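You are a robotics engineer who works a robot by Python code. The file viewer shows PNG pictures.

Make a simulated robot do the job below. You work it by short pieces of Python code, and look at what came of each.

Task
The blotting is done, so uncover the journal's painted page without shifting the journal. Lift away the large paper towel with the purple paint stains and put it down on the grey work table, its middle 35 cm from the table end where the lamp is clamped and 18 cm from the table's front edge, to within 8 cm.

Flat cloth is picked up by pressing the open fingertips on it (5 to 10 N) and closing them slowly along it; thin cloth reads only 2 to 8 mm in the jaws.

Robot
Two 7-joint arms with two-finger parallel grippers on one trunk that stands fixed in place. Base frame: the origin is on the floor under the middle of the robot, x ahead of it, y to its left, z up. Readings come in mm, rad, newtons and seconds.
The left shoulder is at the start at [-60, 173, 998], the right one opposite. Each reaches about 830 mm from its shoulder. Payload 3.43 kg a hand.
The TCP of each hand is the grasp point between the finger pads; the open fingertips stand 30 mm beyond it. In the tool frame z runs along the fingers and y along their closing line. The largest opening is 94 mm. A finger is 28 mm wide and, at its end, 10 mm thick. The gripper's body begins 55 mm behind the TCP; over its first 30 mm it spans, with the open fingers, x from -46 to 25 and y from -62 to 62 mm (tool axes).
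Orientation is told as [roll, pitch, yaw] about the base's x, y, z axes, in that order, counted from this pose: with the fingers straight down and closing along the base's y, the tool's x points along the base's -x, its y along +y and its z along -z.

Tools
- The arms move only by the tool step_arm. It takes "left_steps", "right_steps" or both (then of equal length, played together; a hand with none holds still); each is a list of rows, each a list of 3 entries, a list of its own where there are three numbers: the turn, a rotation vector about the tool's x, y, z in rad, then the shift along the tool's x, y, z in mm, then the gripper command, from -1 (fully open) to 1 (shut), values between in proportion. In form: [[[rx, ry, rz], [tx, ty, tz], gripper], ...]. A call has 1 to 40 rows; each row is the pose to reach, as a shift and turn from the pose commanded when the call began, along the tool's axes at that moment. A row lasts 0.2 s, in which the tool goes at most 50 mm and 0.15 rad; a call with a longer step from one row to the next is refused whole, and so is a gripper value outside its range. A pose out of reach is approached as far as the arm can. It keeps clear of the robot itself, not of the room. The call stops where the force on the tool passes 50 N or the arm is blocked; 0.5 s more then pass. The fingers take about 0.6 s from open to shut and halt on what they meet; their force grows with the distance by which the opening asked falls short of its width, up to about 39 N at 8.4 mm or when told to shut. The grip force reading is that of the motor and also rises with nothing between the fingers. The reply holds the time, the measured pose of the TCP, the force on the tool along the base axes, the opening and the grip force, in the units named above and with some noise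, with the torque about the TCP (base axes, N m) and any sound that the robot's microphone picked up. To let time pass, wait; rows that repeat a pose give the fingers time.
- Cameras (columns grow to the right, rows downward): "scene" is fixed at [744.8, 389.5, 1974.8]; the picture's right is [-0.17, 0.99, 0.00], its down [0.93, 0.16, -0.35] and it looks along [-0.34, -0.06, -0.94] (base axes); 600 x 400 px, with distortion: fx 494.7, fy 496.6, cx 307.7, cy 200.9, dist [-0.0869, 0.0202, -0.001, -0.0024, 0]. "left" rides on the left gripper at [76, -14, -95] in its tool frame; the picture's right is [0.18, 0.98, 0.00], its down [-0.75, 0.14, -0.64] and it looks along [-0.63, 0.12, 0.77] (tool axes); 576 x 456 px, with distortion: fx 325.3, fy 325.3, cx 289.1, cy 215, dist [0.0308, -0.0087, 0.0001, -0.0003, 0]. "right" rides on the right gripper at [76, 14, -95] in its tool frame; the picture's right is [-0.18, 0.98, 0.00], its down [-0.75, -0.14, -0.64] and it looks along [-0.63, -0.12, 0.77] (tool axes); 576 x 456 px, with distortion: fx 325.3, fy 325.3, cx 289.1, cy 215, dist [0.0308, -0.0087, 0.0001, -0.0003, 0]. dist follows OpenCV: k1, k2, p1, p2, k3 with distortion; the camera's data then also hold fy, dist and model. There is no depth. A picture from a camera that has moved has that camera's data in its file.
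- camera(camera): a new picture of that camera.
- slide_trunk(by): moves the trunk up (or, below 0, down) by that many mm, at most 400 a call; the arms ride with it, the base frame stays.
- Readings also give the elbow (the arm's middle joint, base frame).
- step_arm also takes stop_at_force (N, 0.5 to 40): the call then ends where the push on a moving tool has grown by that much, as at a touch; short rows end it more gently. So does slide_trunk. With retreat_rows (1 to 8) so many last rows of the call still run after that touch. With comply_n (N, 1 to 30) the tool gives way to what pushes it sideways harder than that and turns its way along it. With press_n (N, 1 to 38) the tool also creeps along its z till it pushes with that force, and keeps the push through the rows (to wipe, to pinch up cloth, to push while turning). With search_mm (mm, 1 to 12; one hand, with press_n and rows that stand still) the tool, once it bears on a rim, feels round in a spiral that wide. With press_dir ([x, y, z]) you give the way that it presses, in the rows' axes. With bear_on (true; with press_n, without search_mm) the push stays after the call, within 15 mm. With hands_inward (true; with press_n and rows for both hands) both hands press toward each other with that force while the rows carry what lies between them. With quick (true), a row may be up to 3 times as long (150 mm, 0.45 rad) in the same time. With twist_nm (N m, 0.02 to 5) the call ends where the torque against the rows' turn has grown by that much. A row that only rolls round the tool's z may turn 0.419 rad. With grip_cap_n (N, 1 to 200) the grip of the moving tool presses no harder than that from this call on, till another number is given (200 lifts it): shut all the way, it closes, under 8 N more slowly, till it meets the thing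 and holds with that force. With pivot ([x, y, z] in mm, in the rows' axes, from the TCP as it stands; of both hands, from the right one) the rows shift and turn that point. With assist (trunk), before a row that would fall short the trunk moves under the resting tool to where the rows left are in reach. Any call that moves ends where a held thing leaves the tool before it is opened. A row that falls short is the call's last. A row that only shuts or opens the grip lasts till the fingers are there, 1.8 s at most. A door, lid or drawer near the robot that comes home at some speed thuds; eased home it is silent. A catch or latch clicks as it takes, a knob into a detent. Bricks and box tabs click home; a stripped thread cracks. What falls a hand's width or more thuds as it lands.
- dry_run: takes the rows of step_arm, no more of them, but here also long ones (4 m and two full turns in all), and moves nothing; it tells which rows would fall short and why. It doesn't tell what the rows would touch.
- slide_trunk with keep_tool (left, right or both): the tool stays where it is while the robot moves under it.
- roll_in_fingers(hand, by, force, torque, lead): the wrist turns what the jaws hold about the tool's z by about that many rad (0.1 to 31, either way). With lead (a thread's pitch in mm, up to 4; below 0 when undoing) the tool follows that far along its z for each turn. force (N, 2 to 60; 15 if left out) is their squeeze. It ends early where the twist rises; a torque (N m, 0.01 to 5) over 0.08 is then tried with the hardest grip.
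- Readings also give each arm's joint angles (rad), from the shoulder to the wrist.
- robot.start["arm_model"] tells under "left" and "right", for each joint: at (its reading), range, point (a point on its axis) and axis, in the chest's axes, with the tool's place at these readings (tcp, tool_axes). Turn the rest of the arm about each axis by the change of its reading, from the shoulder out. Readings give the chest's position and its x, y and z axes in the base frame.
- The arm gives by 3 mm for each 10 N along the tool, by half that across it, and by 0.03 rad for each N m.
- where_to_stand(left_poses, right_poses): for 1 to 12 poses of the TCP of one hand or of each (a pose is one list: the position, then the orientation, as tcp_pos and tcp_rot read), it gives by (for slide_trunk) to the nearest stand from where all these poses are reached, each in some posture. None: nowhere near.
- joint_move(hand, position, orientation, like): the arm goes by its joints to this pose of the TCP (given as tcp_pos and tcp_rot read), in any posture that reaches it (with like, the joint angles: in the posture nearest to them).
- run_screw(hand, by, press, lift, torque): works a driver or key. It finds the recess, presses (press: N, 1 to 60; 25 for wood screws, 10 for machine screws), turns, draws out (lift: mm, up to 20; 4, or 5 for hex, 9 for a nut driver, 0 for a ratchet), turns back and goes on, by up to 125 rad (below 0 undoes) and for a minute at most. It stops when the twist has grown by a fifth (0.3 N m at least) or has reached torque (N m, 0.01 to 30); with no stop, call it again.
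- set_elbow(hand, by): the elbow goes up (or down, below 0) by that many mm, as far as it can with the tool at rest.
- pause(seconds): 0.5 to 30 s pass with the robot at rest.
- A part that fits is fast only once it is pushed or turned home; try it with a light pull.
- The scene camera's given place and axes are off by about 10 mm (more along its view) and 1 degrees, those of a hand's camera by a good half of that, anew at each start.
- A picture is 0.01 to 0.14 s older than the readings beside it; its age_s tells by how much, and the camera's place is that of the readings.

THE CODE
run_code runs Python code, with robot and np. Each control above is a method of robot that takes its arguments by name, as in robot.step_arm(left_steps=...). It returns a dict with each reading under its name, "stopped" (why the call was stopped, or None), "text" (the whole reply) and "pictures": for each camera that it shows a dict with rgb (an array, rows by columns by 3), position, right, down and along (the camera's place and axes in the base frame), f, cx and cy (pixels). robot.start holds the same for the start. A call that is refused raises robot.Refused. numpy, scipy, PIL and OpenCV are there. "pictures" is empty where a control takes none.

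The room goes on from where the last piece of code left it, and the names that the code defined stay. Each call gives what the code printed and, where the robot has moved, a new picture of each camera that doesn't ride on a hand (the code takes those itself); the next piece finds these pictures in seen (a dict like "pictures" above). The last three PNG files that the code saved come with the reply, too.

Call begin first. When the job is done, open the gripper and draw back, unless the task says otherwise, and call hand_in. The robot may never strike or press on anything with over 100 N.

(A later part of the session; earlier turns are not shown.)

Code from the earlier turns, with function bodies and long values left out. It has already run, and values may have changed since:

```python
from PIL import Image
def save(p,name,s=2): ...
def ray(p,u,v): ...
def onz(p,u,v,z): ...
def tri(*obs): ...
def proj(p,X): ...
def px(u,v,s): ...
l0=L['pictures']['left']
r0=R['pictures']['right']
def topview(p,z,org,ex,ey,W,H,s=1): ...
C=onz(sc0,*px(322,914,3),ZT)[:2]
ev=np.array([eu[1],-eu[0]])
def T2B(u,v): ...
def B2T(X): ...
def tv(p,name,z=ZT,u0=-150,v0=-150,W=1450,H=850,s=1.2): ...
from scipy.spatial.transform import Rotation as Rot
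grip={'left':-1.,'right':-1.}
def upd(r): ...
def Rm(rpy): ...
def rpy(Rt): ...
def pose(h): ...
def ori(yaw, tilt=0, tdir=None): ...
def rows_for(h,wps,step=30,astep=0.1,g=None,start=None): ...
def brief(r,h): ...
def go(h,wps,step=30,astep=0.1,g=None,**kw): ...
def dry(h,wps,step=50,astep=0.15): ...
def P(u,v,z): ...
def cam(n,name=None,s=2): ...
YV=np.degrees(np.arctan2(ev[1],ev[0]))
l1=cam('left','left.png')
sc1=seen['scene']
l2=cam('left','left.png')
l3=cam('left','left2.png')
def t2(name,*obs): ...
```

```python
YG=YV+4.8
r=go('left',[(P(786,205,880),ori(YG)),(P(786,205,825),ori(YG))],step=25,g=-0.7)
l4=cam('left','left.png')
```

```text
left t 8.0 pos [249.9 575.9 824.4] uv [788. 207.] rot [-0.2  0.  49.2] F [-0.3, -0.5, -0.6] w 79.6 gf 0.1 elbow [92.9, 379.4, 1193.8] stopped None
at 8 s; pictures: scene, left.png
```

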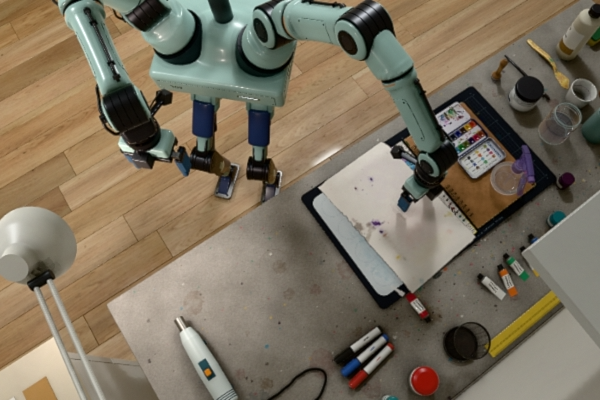

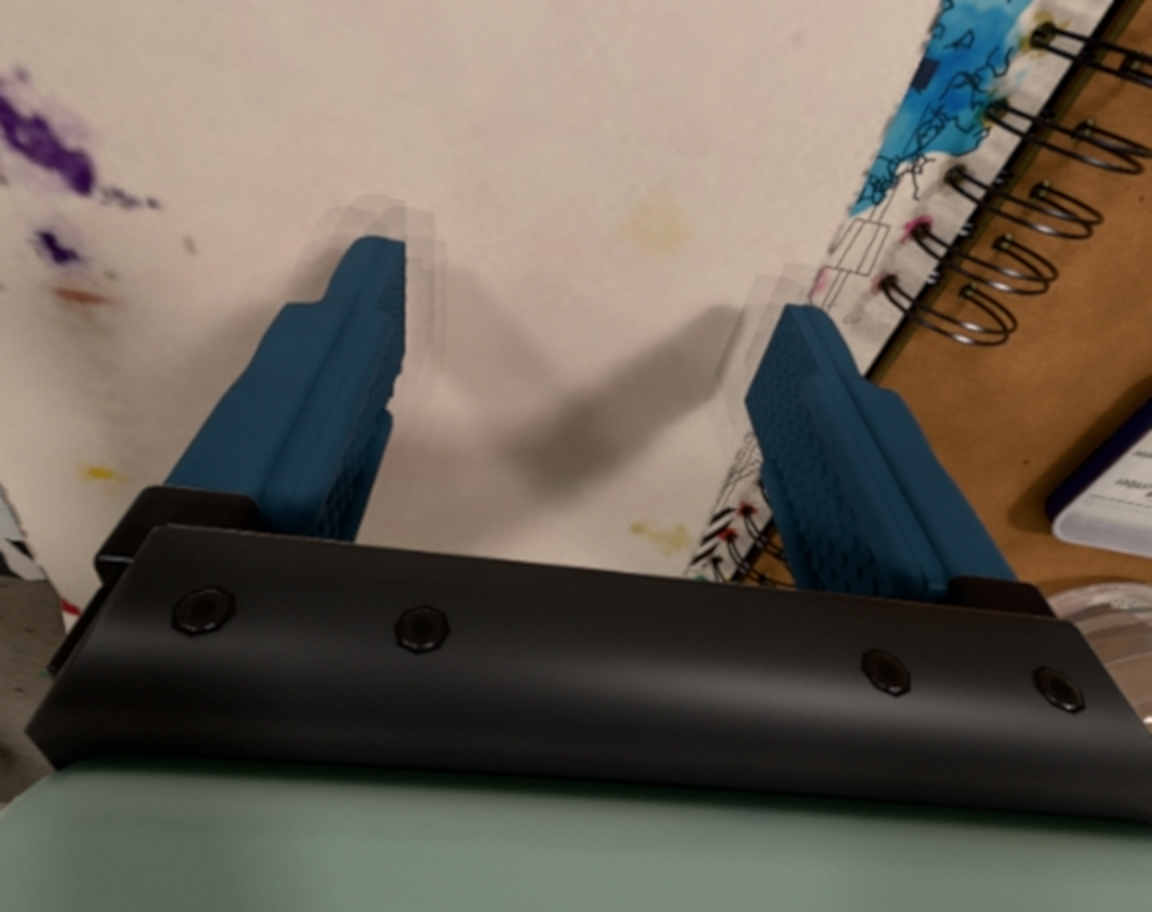

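```python
for q in [(935,20),(850,220),(810,300),(745,435),(690,570)]:
    print(B2T(onz(l4,*px(*q,2),768)).round())
t2('yellow2',(l1,627,358),(l2,851,143),(l4,655,226))
r=go('left',[(P(784,205,815),ori(YG))],step=10)
r=go('left',[(P(784,205,788),ori(YG))],step=2,stop_at_force=3)
print(r['text'])
l5=cam('left','left.png')
```

```text
[839. 134.]
[844. 174.]
[846. 196.]
[849. 243.]
[857. 308.]
yellow2 [225.8 569.7 770.1] [800. 186.] [1.6, 0.5, 1.3]
left t 9.0 pos [249.7 572.3 815.8] uv [785. 205.] rot [ 0.5  0.  49.2] F [0.6, -0.5, 0.0] w 79.6 gf 0.1 elbow [96.2, 381.3, 1190.8] stopped None
left t 10.8 pos [249.  569.8 808.7] uv [784. 202.] rot [ 0.1  0.  49.2] F [-1.1, -0.4, 0.9] w 79.6 gf 0.0 elbow [96.9, 382.5, 1190.1] stopped stopped in row 6 (left hand): the force on the tool changed by as much as was asked; the commanded pose now lies on the row's line, as far along as the tool got
t: 10.8
left_tcp_pos: [249.0, 569.8, 808.7]
left_tcp_rot: [0.001, 0.0, 0.858]
left_ft_force: [-1.1, -0.4, 0.9]
left_moment: [0.02, -0.02, -0.04]
left_grip_width: 79.6
left_finger_force: 0.0
left_joint angles: [0.738, 0.468, -0.168, 1.491, -0.045, 0.826, -0.017]
left_elbow: [96.9, 382.5, 1190.1]
right_tcp_pos: [363.4, 8.9, 1039.8]
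right_tcp_rot: [-0.001, -0.001, -0.002]
right_ft_force: [0.7, -0.4, 0.0]
right_moment: [0.02, -0.03, 0.0]
right_grip_width: 93.9
right_finger_force: 0.2
right_joint angles: [-0.71, 0.466, -0.12, 1.384, -0.323, 1.379, 0.649]
right_elbow: [118.9, -162.9, 1267.0]
left joints allow a turn about the tool's z of: [3.491, -3.665]
trunk travel left (down, up): [-275.0, 60.0]
chest position: [-88.9, 0.4, 1003.0]
chest axes: [[0.9891, 0.0, -0.1471], [0.0, 1.0, 0.0001], [0.1471, -0.0001, 0.9891]]
stopped in row 6 (left hand): the force on the tool changed by as much as was asked; the commanded pose now lies on the row's line, as far along as the tool got
at 11 s; pictures: scene, left.png
```

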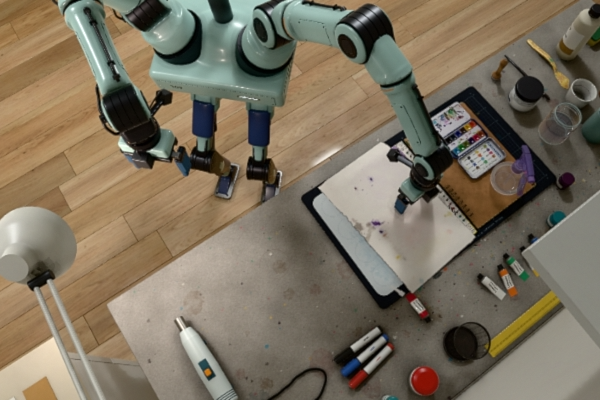

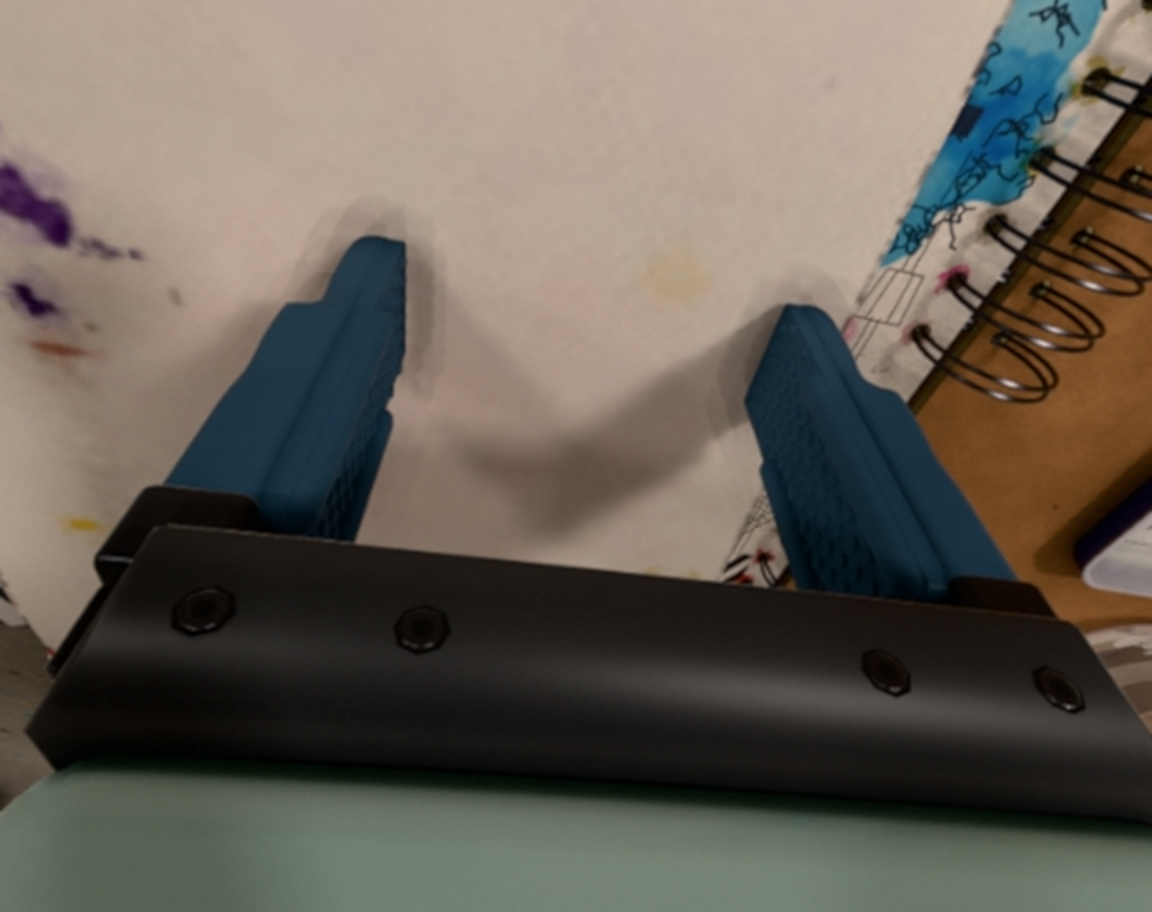

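```python
Z=[0,0,0]
r=upd(robot.step_arm(left_steps=[[Z,Z,-0.7]]*10,press_n=7)); brief(r,'left'); print(r['left_moment']); print(r['text'].splitlines()[-1])
l6=cam('left','left.png')
```

```text
left t 12.9 pos [249.  570.  808.3] uv [784. 202.] rot [ 0.  -0.1 49.2] F [-1.4, 0.1, 8.0] w 79.5 gf 0.0 elbow [98.4, 384.4, 1188.7] stopped None
[-0.1, -0.08, -0.03]
chest axes: [[0.9892, 0.0001, -0.1469], [0.0, 1.0, 0.0004], [0.1469, -0.0004, 0.9892]]
at 13 s; pictures: scene, left.png
```

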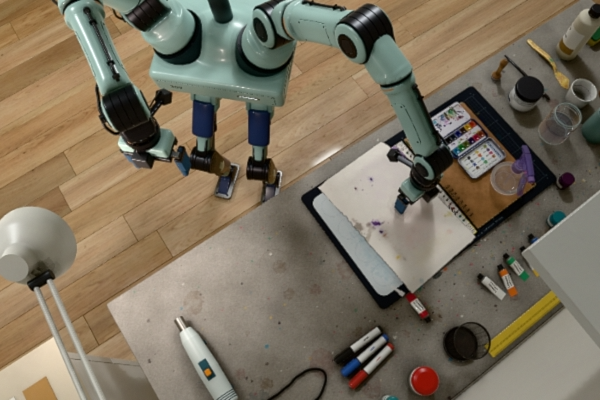

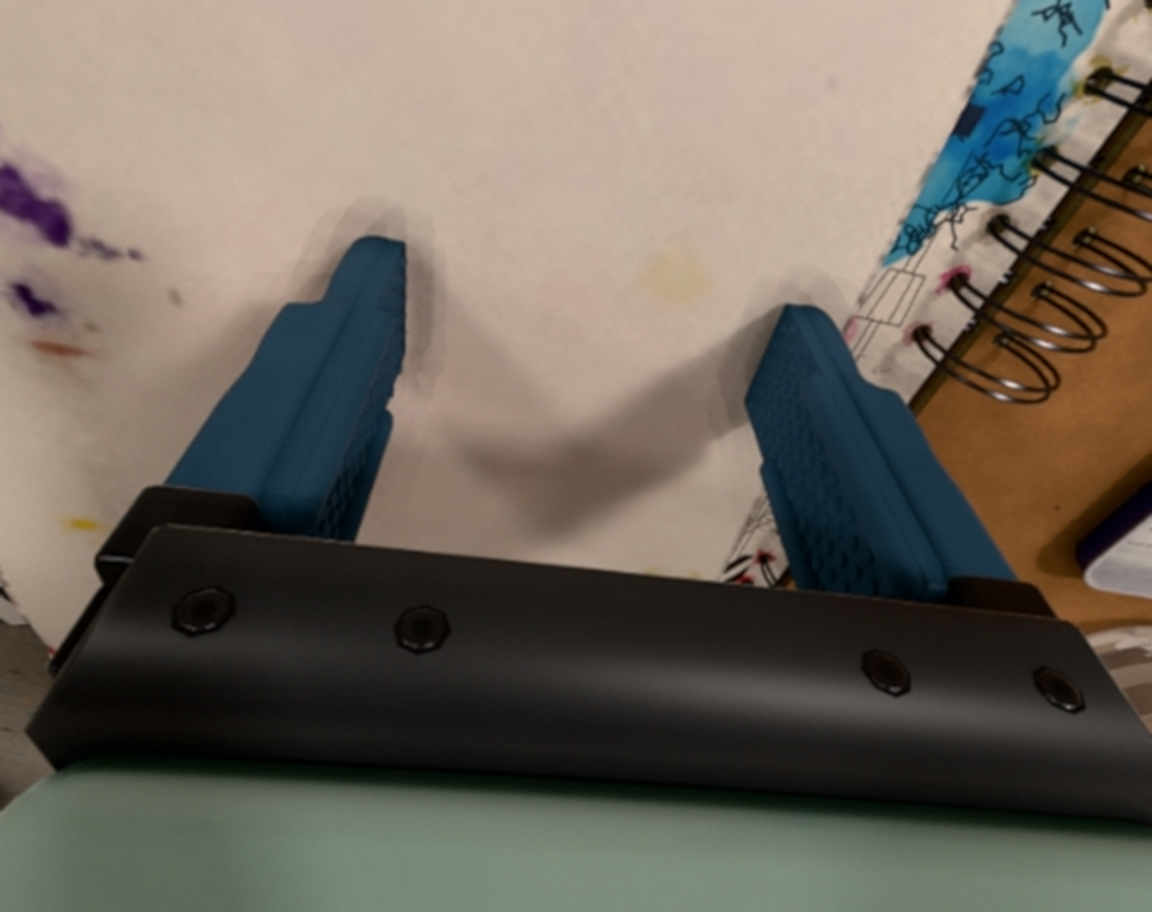

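```python
rows=[[Z,Z,float(g)] for g in np.linspace(-0.7,1,22)]+[[Z,Z,1.]]*3
r=upd(robot.step_arm(left_steps=rows,press_n=6.5)); grip['left']=1.; brief(r,'left'); print(r['left_moment']); print(r['text'].splitlines()[-1])
l7=cam('left','left.png')
save(r['pictures']['scene'],'scene.png',3)
```

```text
left t 23.1 pos [251.2 570.  808.6] uv [783. 204.] rot [ 0.4 -0.1 49. ] F [0.1, -0.1, 6.4] w 2.7 gf 19.3 elbow [97.0, 381.4, 1187.5] stopped None
[0.0, 0.02, -0.03]
chest axes: [[0.9891, 0.0001, -0.1469], [0.0, 1.0, 0.0005], [0.1469, -0.0005, 0.9891]]
Traceback (most recent call last):
  File "code11", line 5, in <module>
    save(r['pictures']['scene'],'scene.png',3)
         ~~~~~~~~~~~~~^^^^^^^^^
KeyError: 'scene'
at 23 s; pictures: scene, left.png
```

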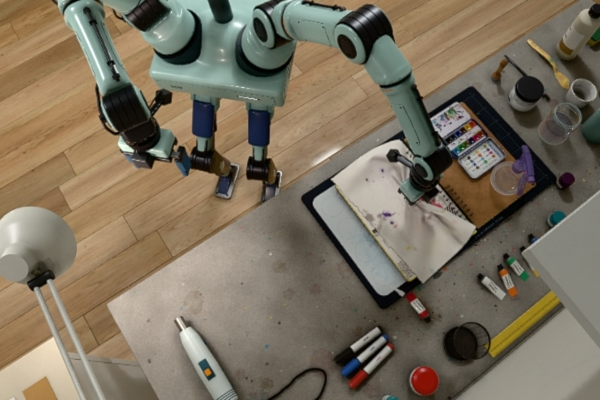

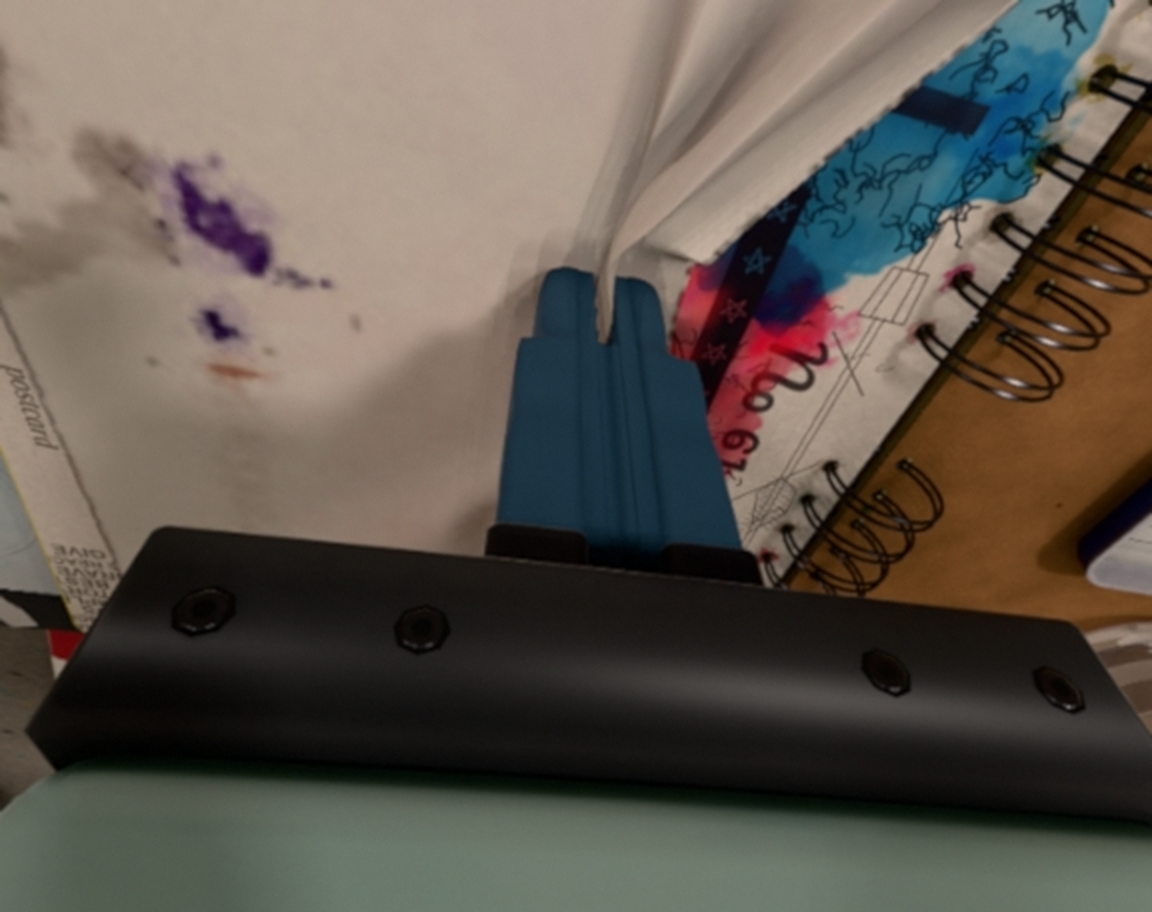

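```python
def crop(p,name,box,s=5):
    im=Image.fromarray(p['rgb']).crop(box); im.resize((im.width*s,im.height*s),Image.LANCZOS).save(name)
r=go('left',[(P(783,204,825),ori(YG)),(P(772,204,880),ori(YG))],step=6)
l8=cam('left','left.png')
s=cam('scene'); crop(s,'scene.png',(280,80,560,330))
```

```text
left t 26.2 pos [257.  563.1 877.8] uv [774. 203.] rot [ 0.   0.2 49.6] F [-0.6, 0.0, 0.2] w 2.7 gf 18.8 elbow [81.1, 364.9, 1217.0] stopped None
at 26 s; pictures: scene, left.png, scene.png
```

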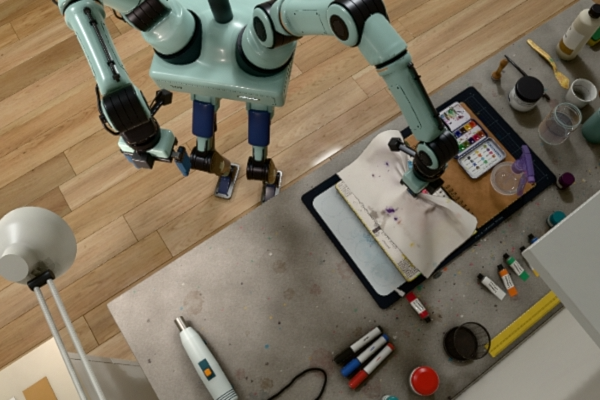

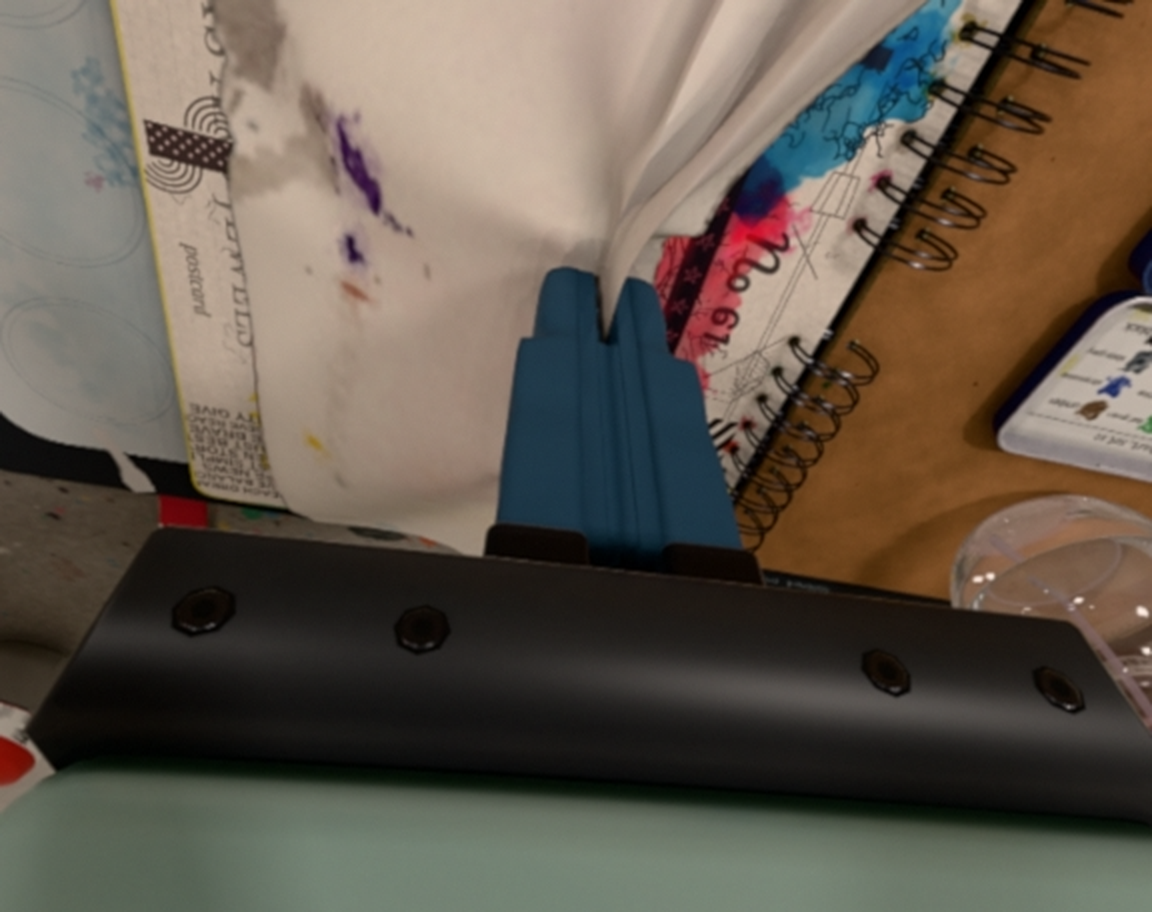

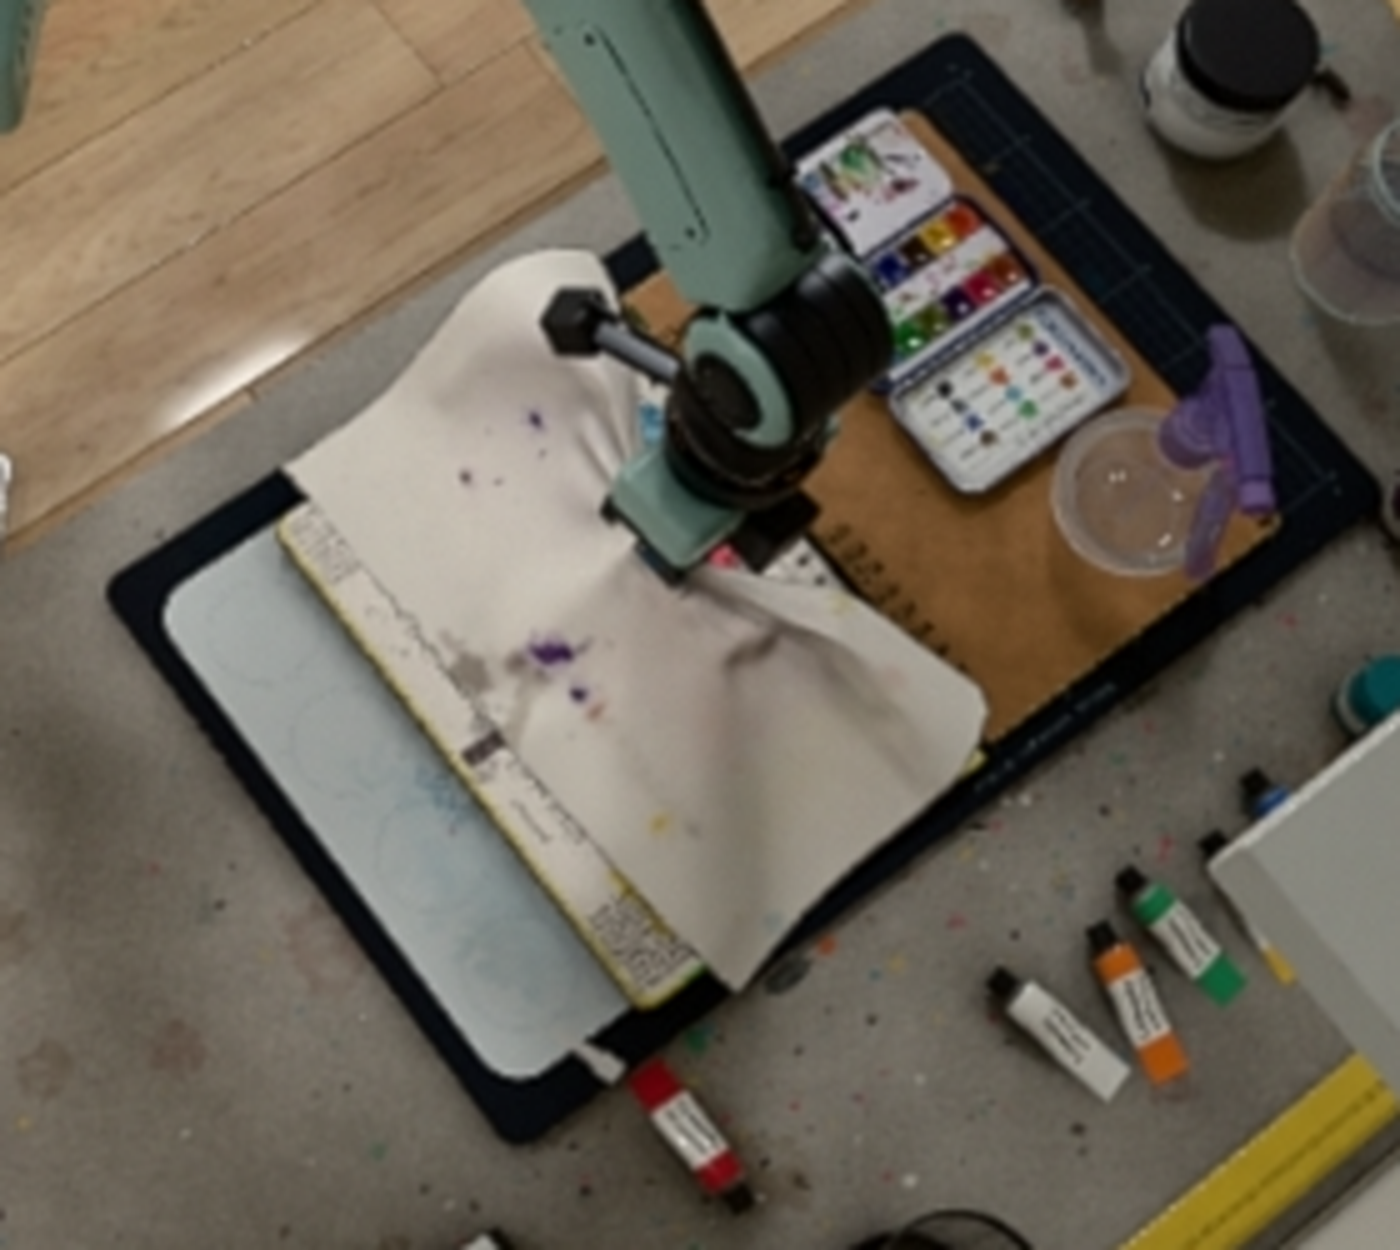

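```python
r=go('left',[(P(750,204,960),ori(YG,3)),(P(730,204,1050),ori(YG,10))],step=8)
dry('right',[([300,-60,1000],ori(55,35))])
r=go('right',[([300,-60,1000],ori(55,35))],step=25,astep=0.08)
l9=cam('left','left.png'); r1=cam('right','right.png')
s=cam('scene'); crop(s,'scene.png',(280,80,560,330))
```

```text
left t 31.3 pos [ 286.5  532.6 1048.8] uv [731. 203.] rot [ -0.2 -10.   49.4] F [0.3, -0.1, -0.5] w 2.7 gf 18.7 elbow [32.3, 315.2, 1271.9] stopped None
every row is in reach
right t 34.9 pos [300.7 -58.7 999.4] uv [ 300. -201.] rot [  0.1 -35.1  54.9] F [0.1, 0.9, -0.8] w 93.9 gf 0.0 elbow [-3.5, -284.5, 1297.8] stopped None
at 35 s; pictures: scene, left.png, right.png, scene.png
```

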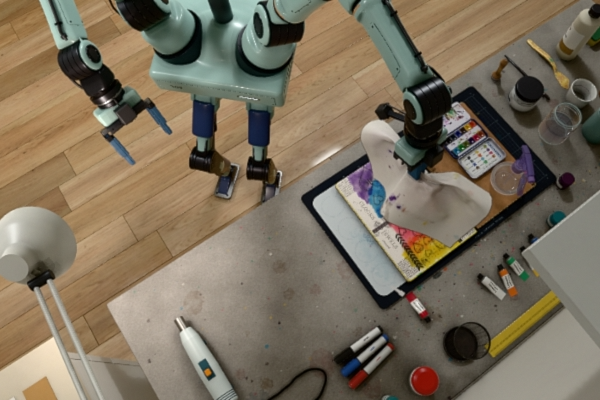

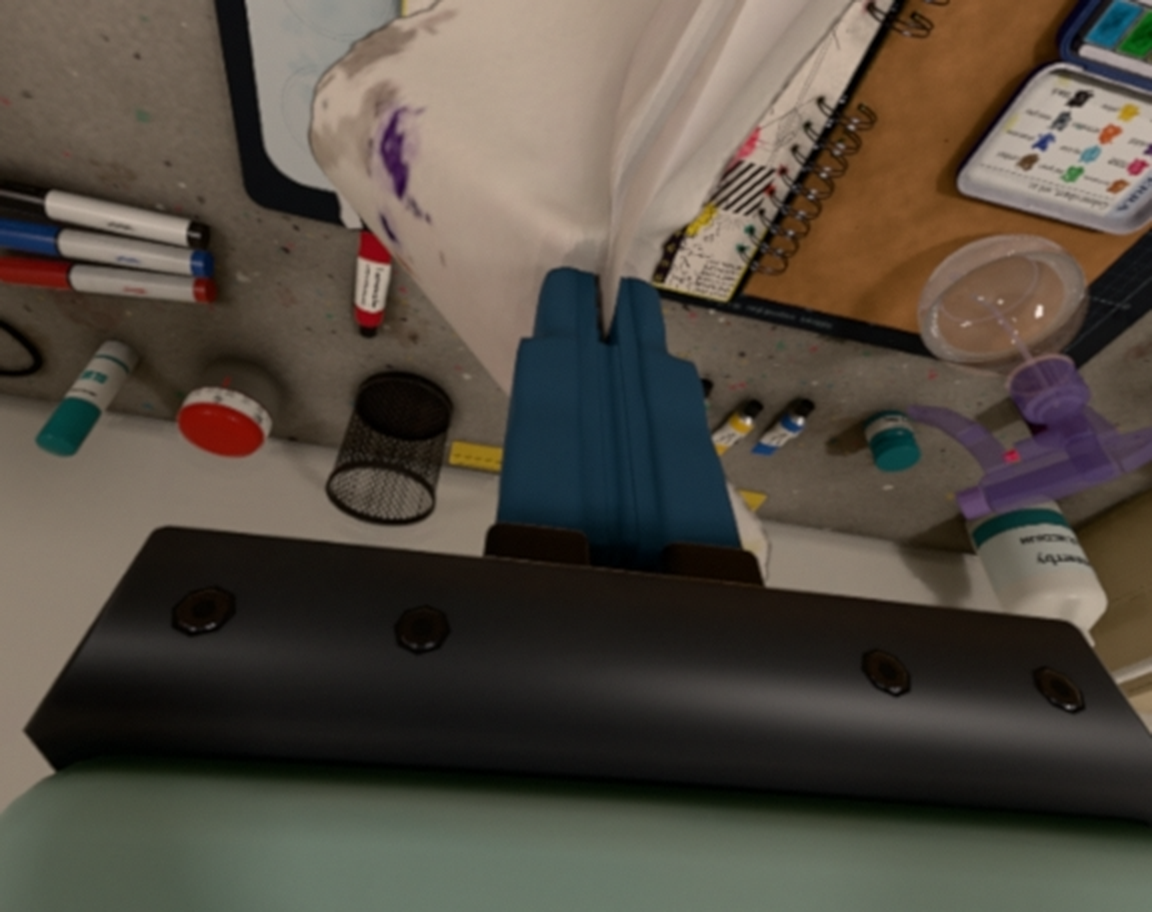

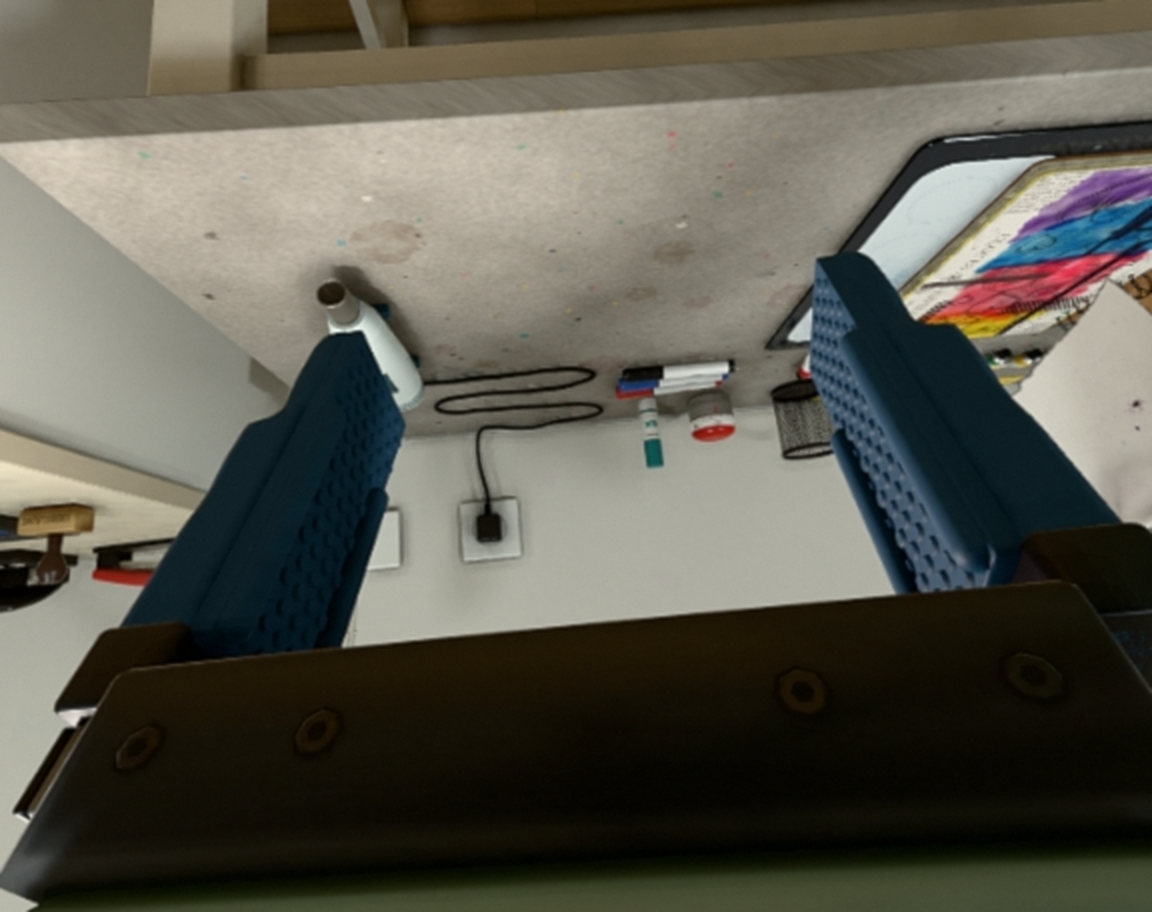

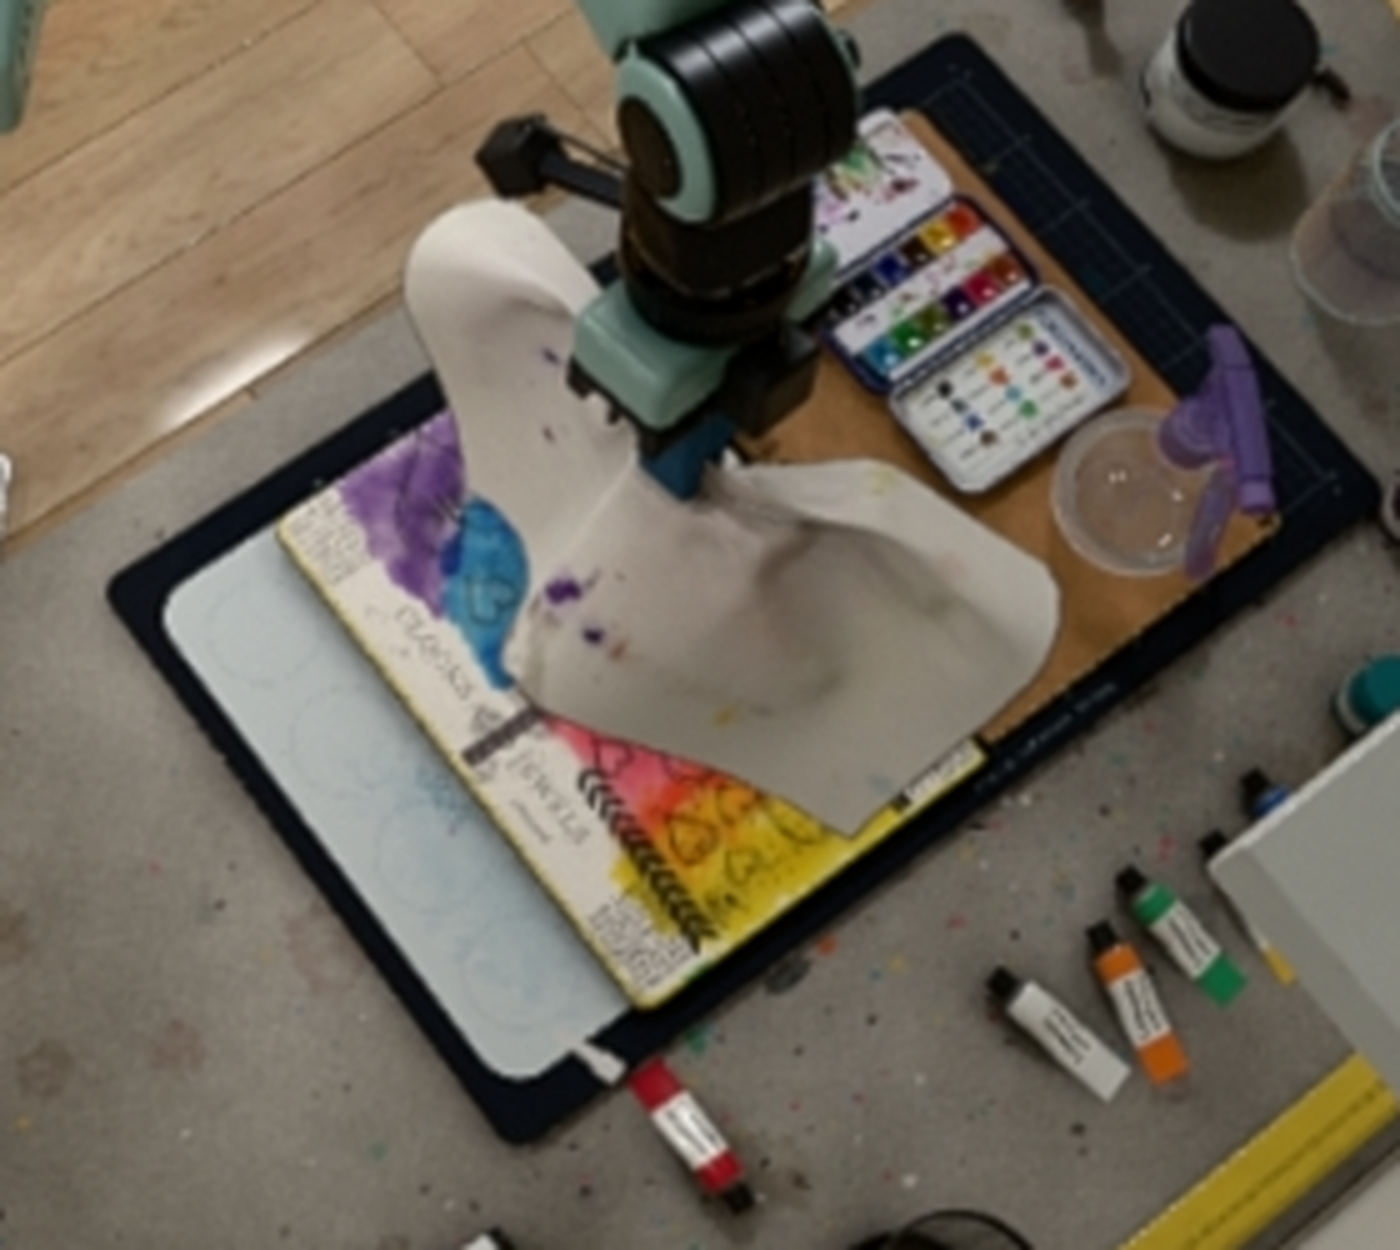

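```python
t2('white spot',(r0,1030,166),(r1,681,225))
t2('white spot2',(r0,684,382),(r1,366,198))
t2('blue spot',(r0,705,441),(r1,342,243))
t2('green',(r0,1027,94),(r1,718,194),(l0,173,287),(l1,8,72))
t2('dark',(r0,664,557),(r1,208,296))
for z in (755,762):
    print(z)
    print(' r1 front',[B2T(onz(r1,*px(*q,2),z)).round().tolist() for q in [(0,143),(300,126),(600,104),(900,85),(1150,68)]])
    print(' r1 end',[B2T(onz(r1,*px(*q,2),z)).round().tolist() for q in [(0,155),(130,262),(280,380)]])
    print(' r0',[B2T(onz(r0,*px(*q,2),z)).round().tolist() for q in [(482,485),(700,226),(893,0),(725,607)]])
    print(' l1',[B2T(onz(l1,*px(*q,2),z)).round().tolist() for q in [(620,2),(900,56),(1150,101)]])
    print(' l0',[B2T(onz(l0,*px(*q,2),z)).round().tolist() for q in [(0,150),(120,0)]])
def oriT(tu,tv_,yaw=None):
    # tilt fingers toward -u by tu, toward +v by tv_
    Rt=ori(YV if yaw is None else yaw,tv_,YV)
    return Rot.from_rotvec(np.r_[ev,0]*np.radians(-tu)).as_matrix()@Rt
print(B2T(C+oriT(30,0)[:2,2]*100))
for tu,tv_ in [(30,0),(30,10),(35,15),(25,20)]:
    print(tu,tv_)
    dry('left',[(P(550,190,1040),oriT(tu/2,10)),(P(330,188,1010),oriT(tu,tv_)),(P(320,188,930),oriT(tu,tv_)),(P(375,188,805),oriT(tu*0.7,tv_/2))])
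```

```text
white spot [454.2 251.  757.4] [413. 125.] [2.4, 2.4]
white spot2 [569.3  49.5 755.1] [188.  66.] [1.4, 1.4]
blue spot [626.1  60.9 756.8] [157. 114.] [1.9, 1.9]
green [409.6 232.7 764.3] [431.  80.] [5.2, 2.3, 1.4, 3.0]
dark [762.7  15.5 754.2] [ 29. 180.] [1.3, 1.3]
755
 r1 front [[13.0, -4.0], [173.0, -3.0], [344.0, -5.0], [525.0, -2.0], [683.0, 1.0]]
 r1 end [[6.0, 5.0], [5.0, 120.0], [10.0, 371.0]]
 r0 [[14.0, -1.0], [280.0, -1.0], [418.0, -0.0], [3.0, 278.0]]
 l1 [[753.0, -16.0], [917.0, -19.0], [1075.0, -22.0]]
 l0 [[421.0, -8.0], [525.0, -11.0]]
762
 r1 front [[20.0, -11.0], [175.0, -11.0], [343.0, -13.0], [519.0, -9.0], [673.0, -7.0]]
 r1 end [[13.0, -3.0], [12.0, 109.0], [17.0, 354.0]]
 r0 [[20.0, -4.0], [282.0, -4.0], [417.0, -3.0], [10.0, 270.0]]
 l1 [[753.0, -16.0], [914.0, -19.0], [1069.0, -22.0]]
 l0 [[428.0, -6.0], [529.0, -9.0]]
[-5.00000000e+01 -1.51928462e-14]
30 0
every row is in reach
30 10
every row is in reach
35 15
every row is in reach
25 20
every row is in reach
at 35 s; pictures: scene
```

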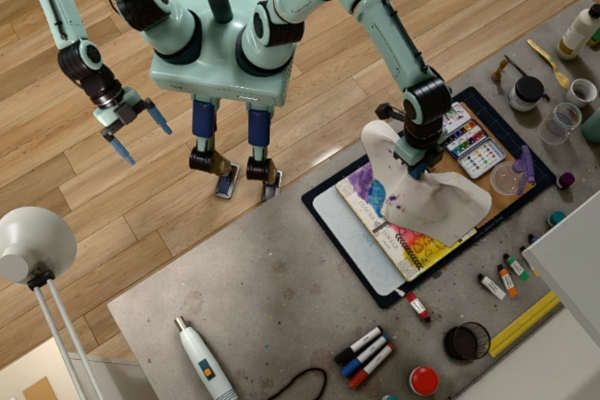

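```python
r=go('left',[(P(560,190,1045),oriT(12,8)),(P(370,184,1020),oriT(28,3))],step=14,astep=0.05)
robot.pause(seconds=1)
l10=cam('left','left.png'); r2=cam('right'); 
Image.fromarray(r2['rgb'][::-1,::-1]).resize((1152,912),Image.LANCZOS).save('right.png')
s=cam('scene'); crop(s,'scene.png',(130,130,430,400))
```

```text
left t 40.9 pos [ 527.2  261.7 1020.9] uv [369. 185.] rot [-28.2  -2.6  46. ] F [-0.3, -0.5, -0.2] w 2.7 gf 18.6 elbow [154.2, 288.8, 1212.6] stopped None
at 43 s; pictures: scene, left.png, right.png, scene.png
```

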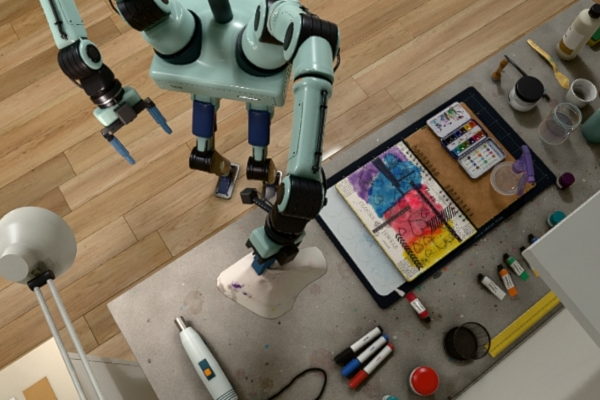

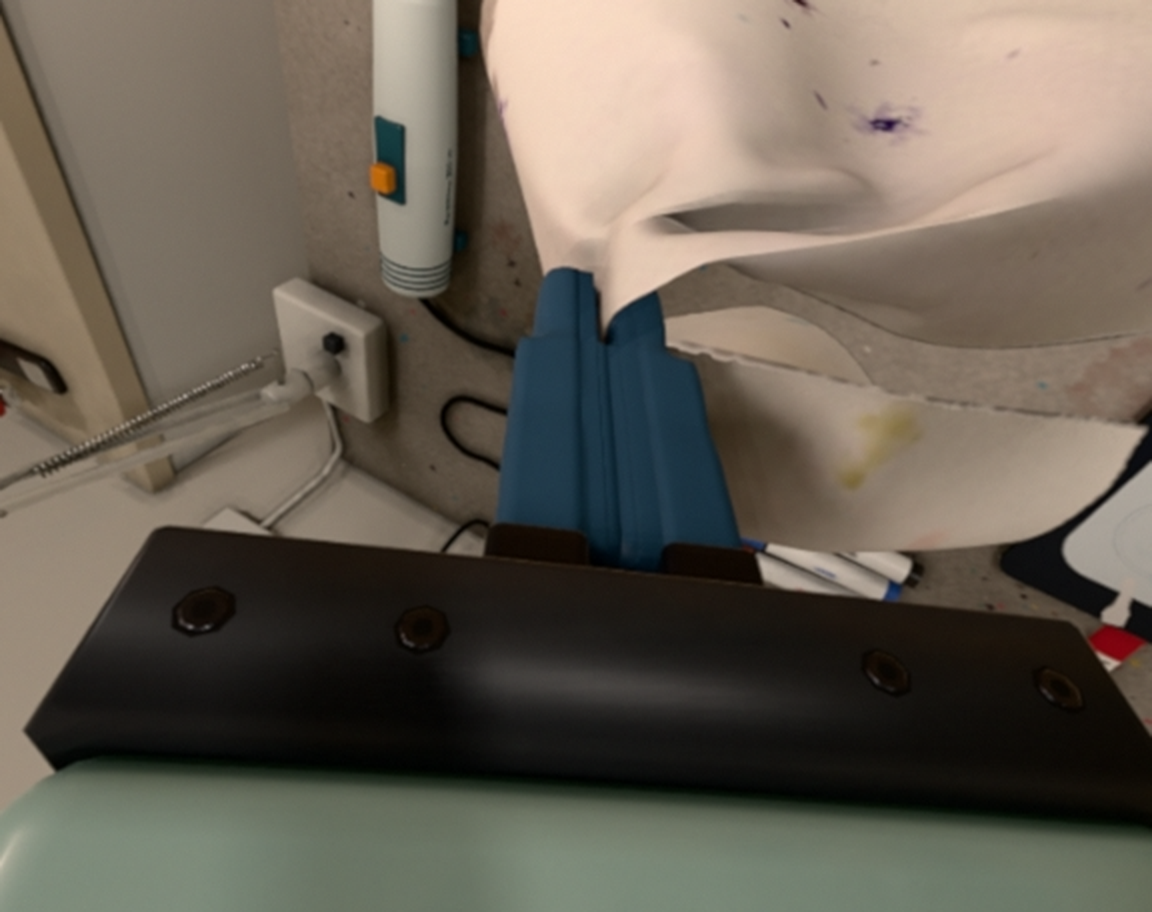

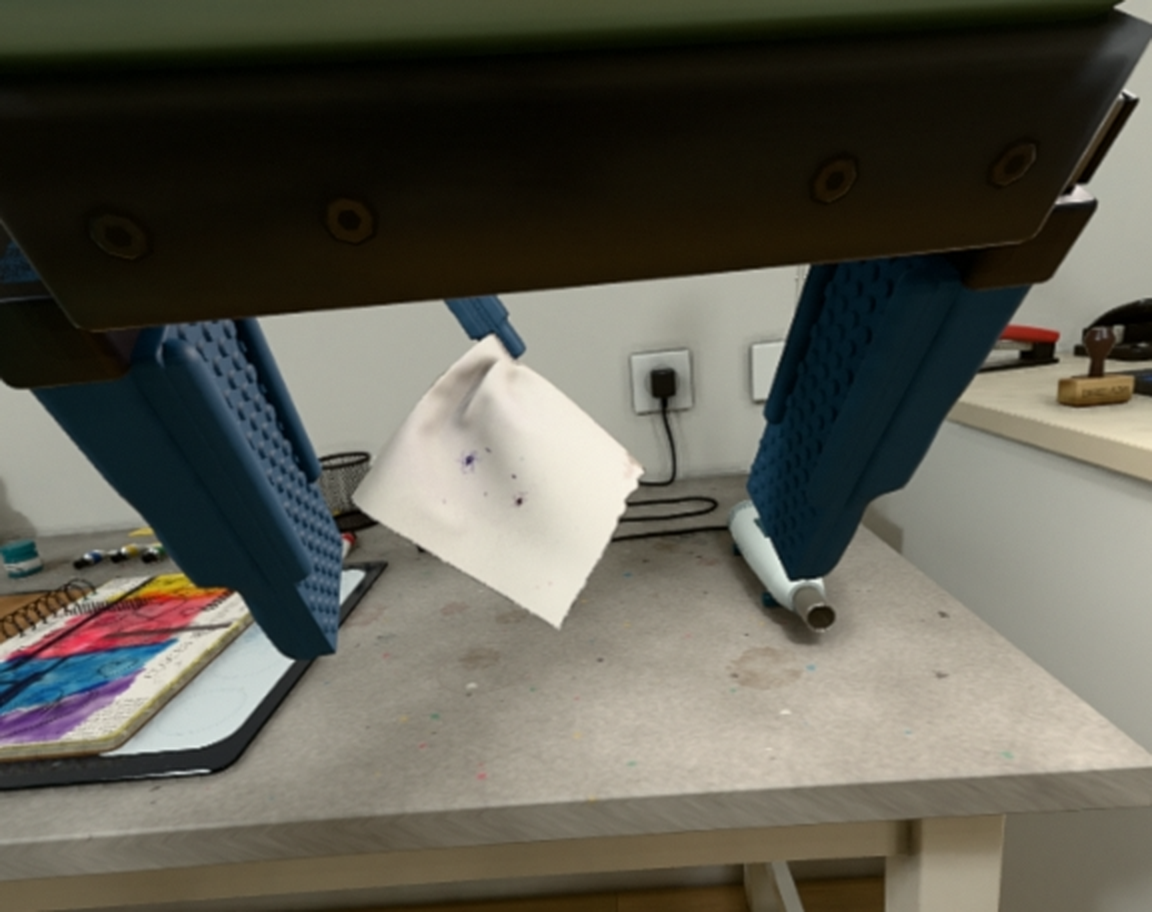

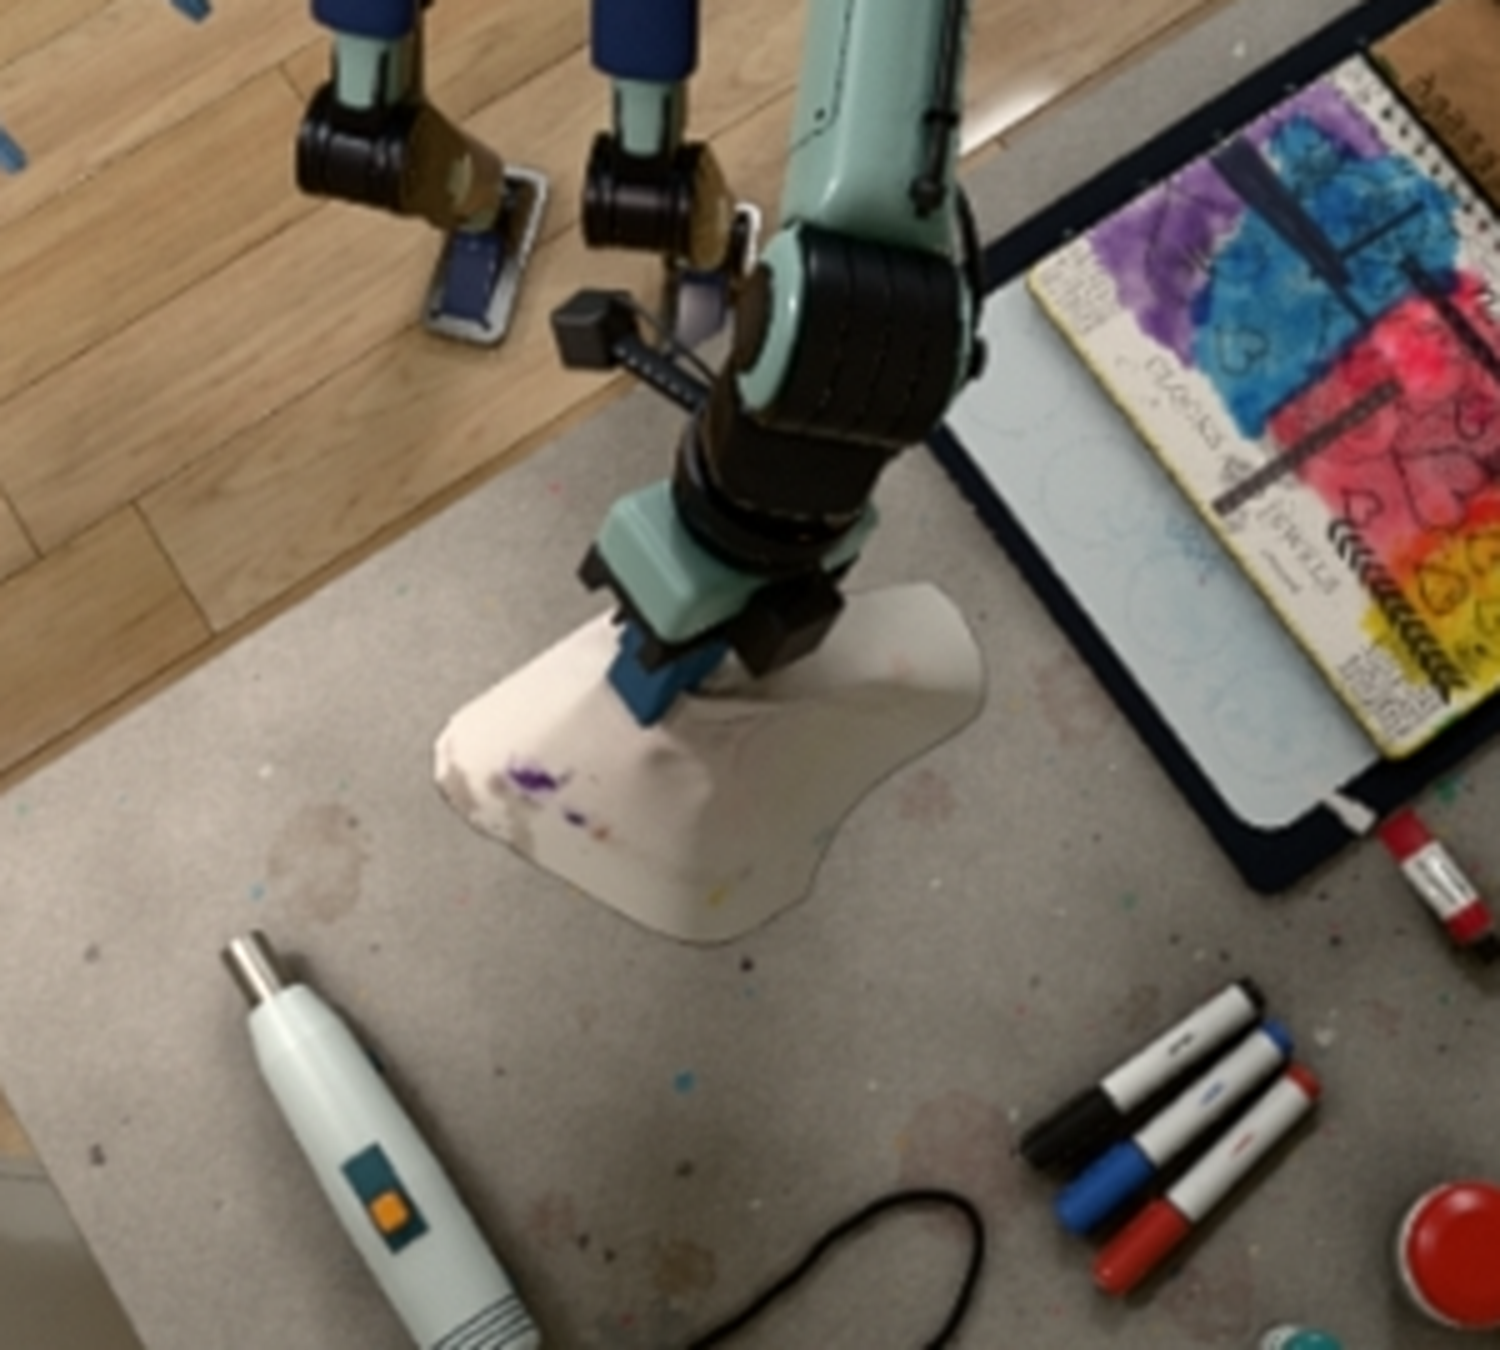

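```python
for (u,v,z,tu,tv_) in [(380,182,1000,0,5),(380,182,1000,0,10),(380,182,1000,0,15),(400,170,1000,0,5),(400,170,1000,-10,15),(450,160,1010,-10,8),(480,160,1010,-15,8),(375,182,800,0,5),(375,182,800,0,10),(375,182,900,0,5)]:
    print(u,v,z,tu,tv_,end=' : ')
    dry('left',[(P(u,v,z),oriT(tu,tv_))])
```

```text
380 182 1000 0 5 : every row is in reach
380 182 1000 0 10 : every row is in reach
380 182 1000 0 15 : every row is in reach
400 170 1000 0 5 : every row is in reach
400 170 1000 -10 15 : every row is in reach
450 160 1010 -10 8 : every row is in reach
480 160 1010 -15 8 : every row is in reach
375 182 800 0 5 : every row is in reach
375 182 800 0 10 : every row is in reach
375 182 900 0 5 : every row is in reach
at 43 s; pictures: scene
```

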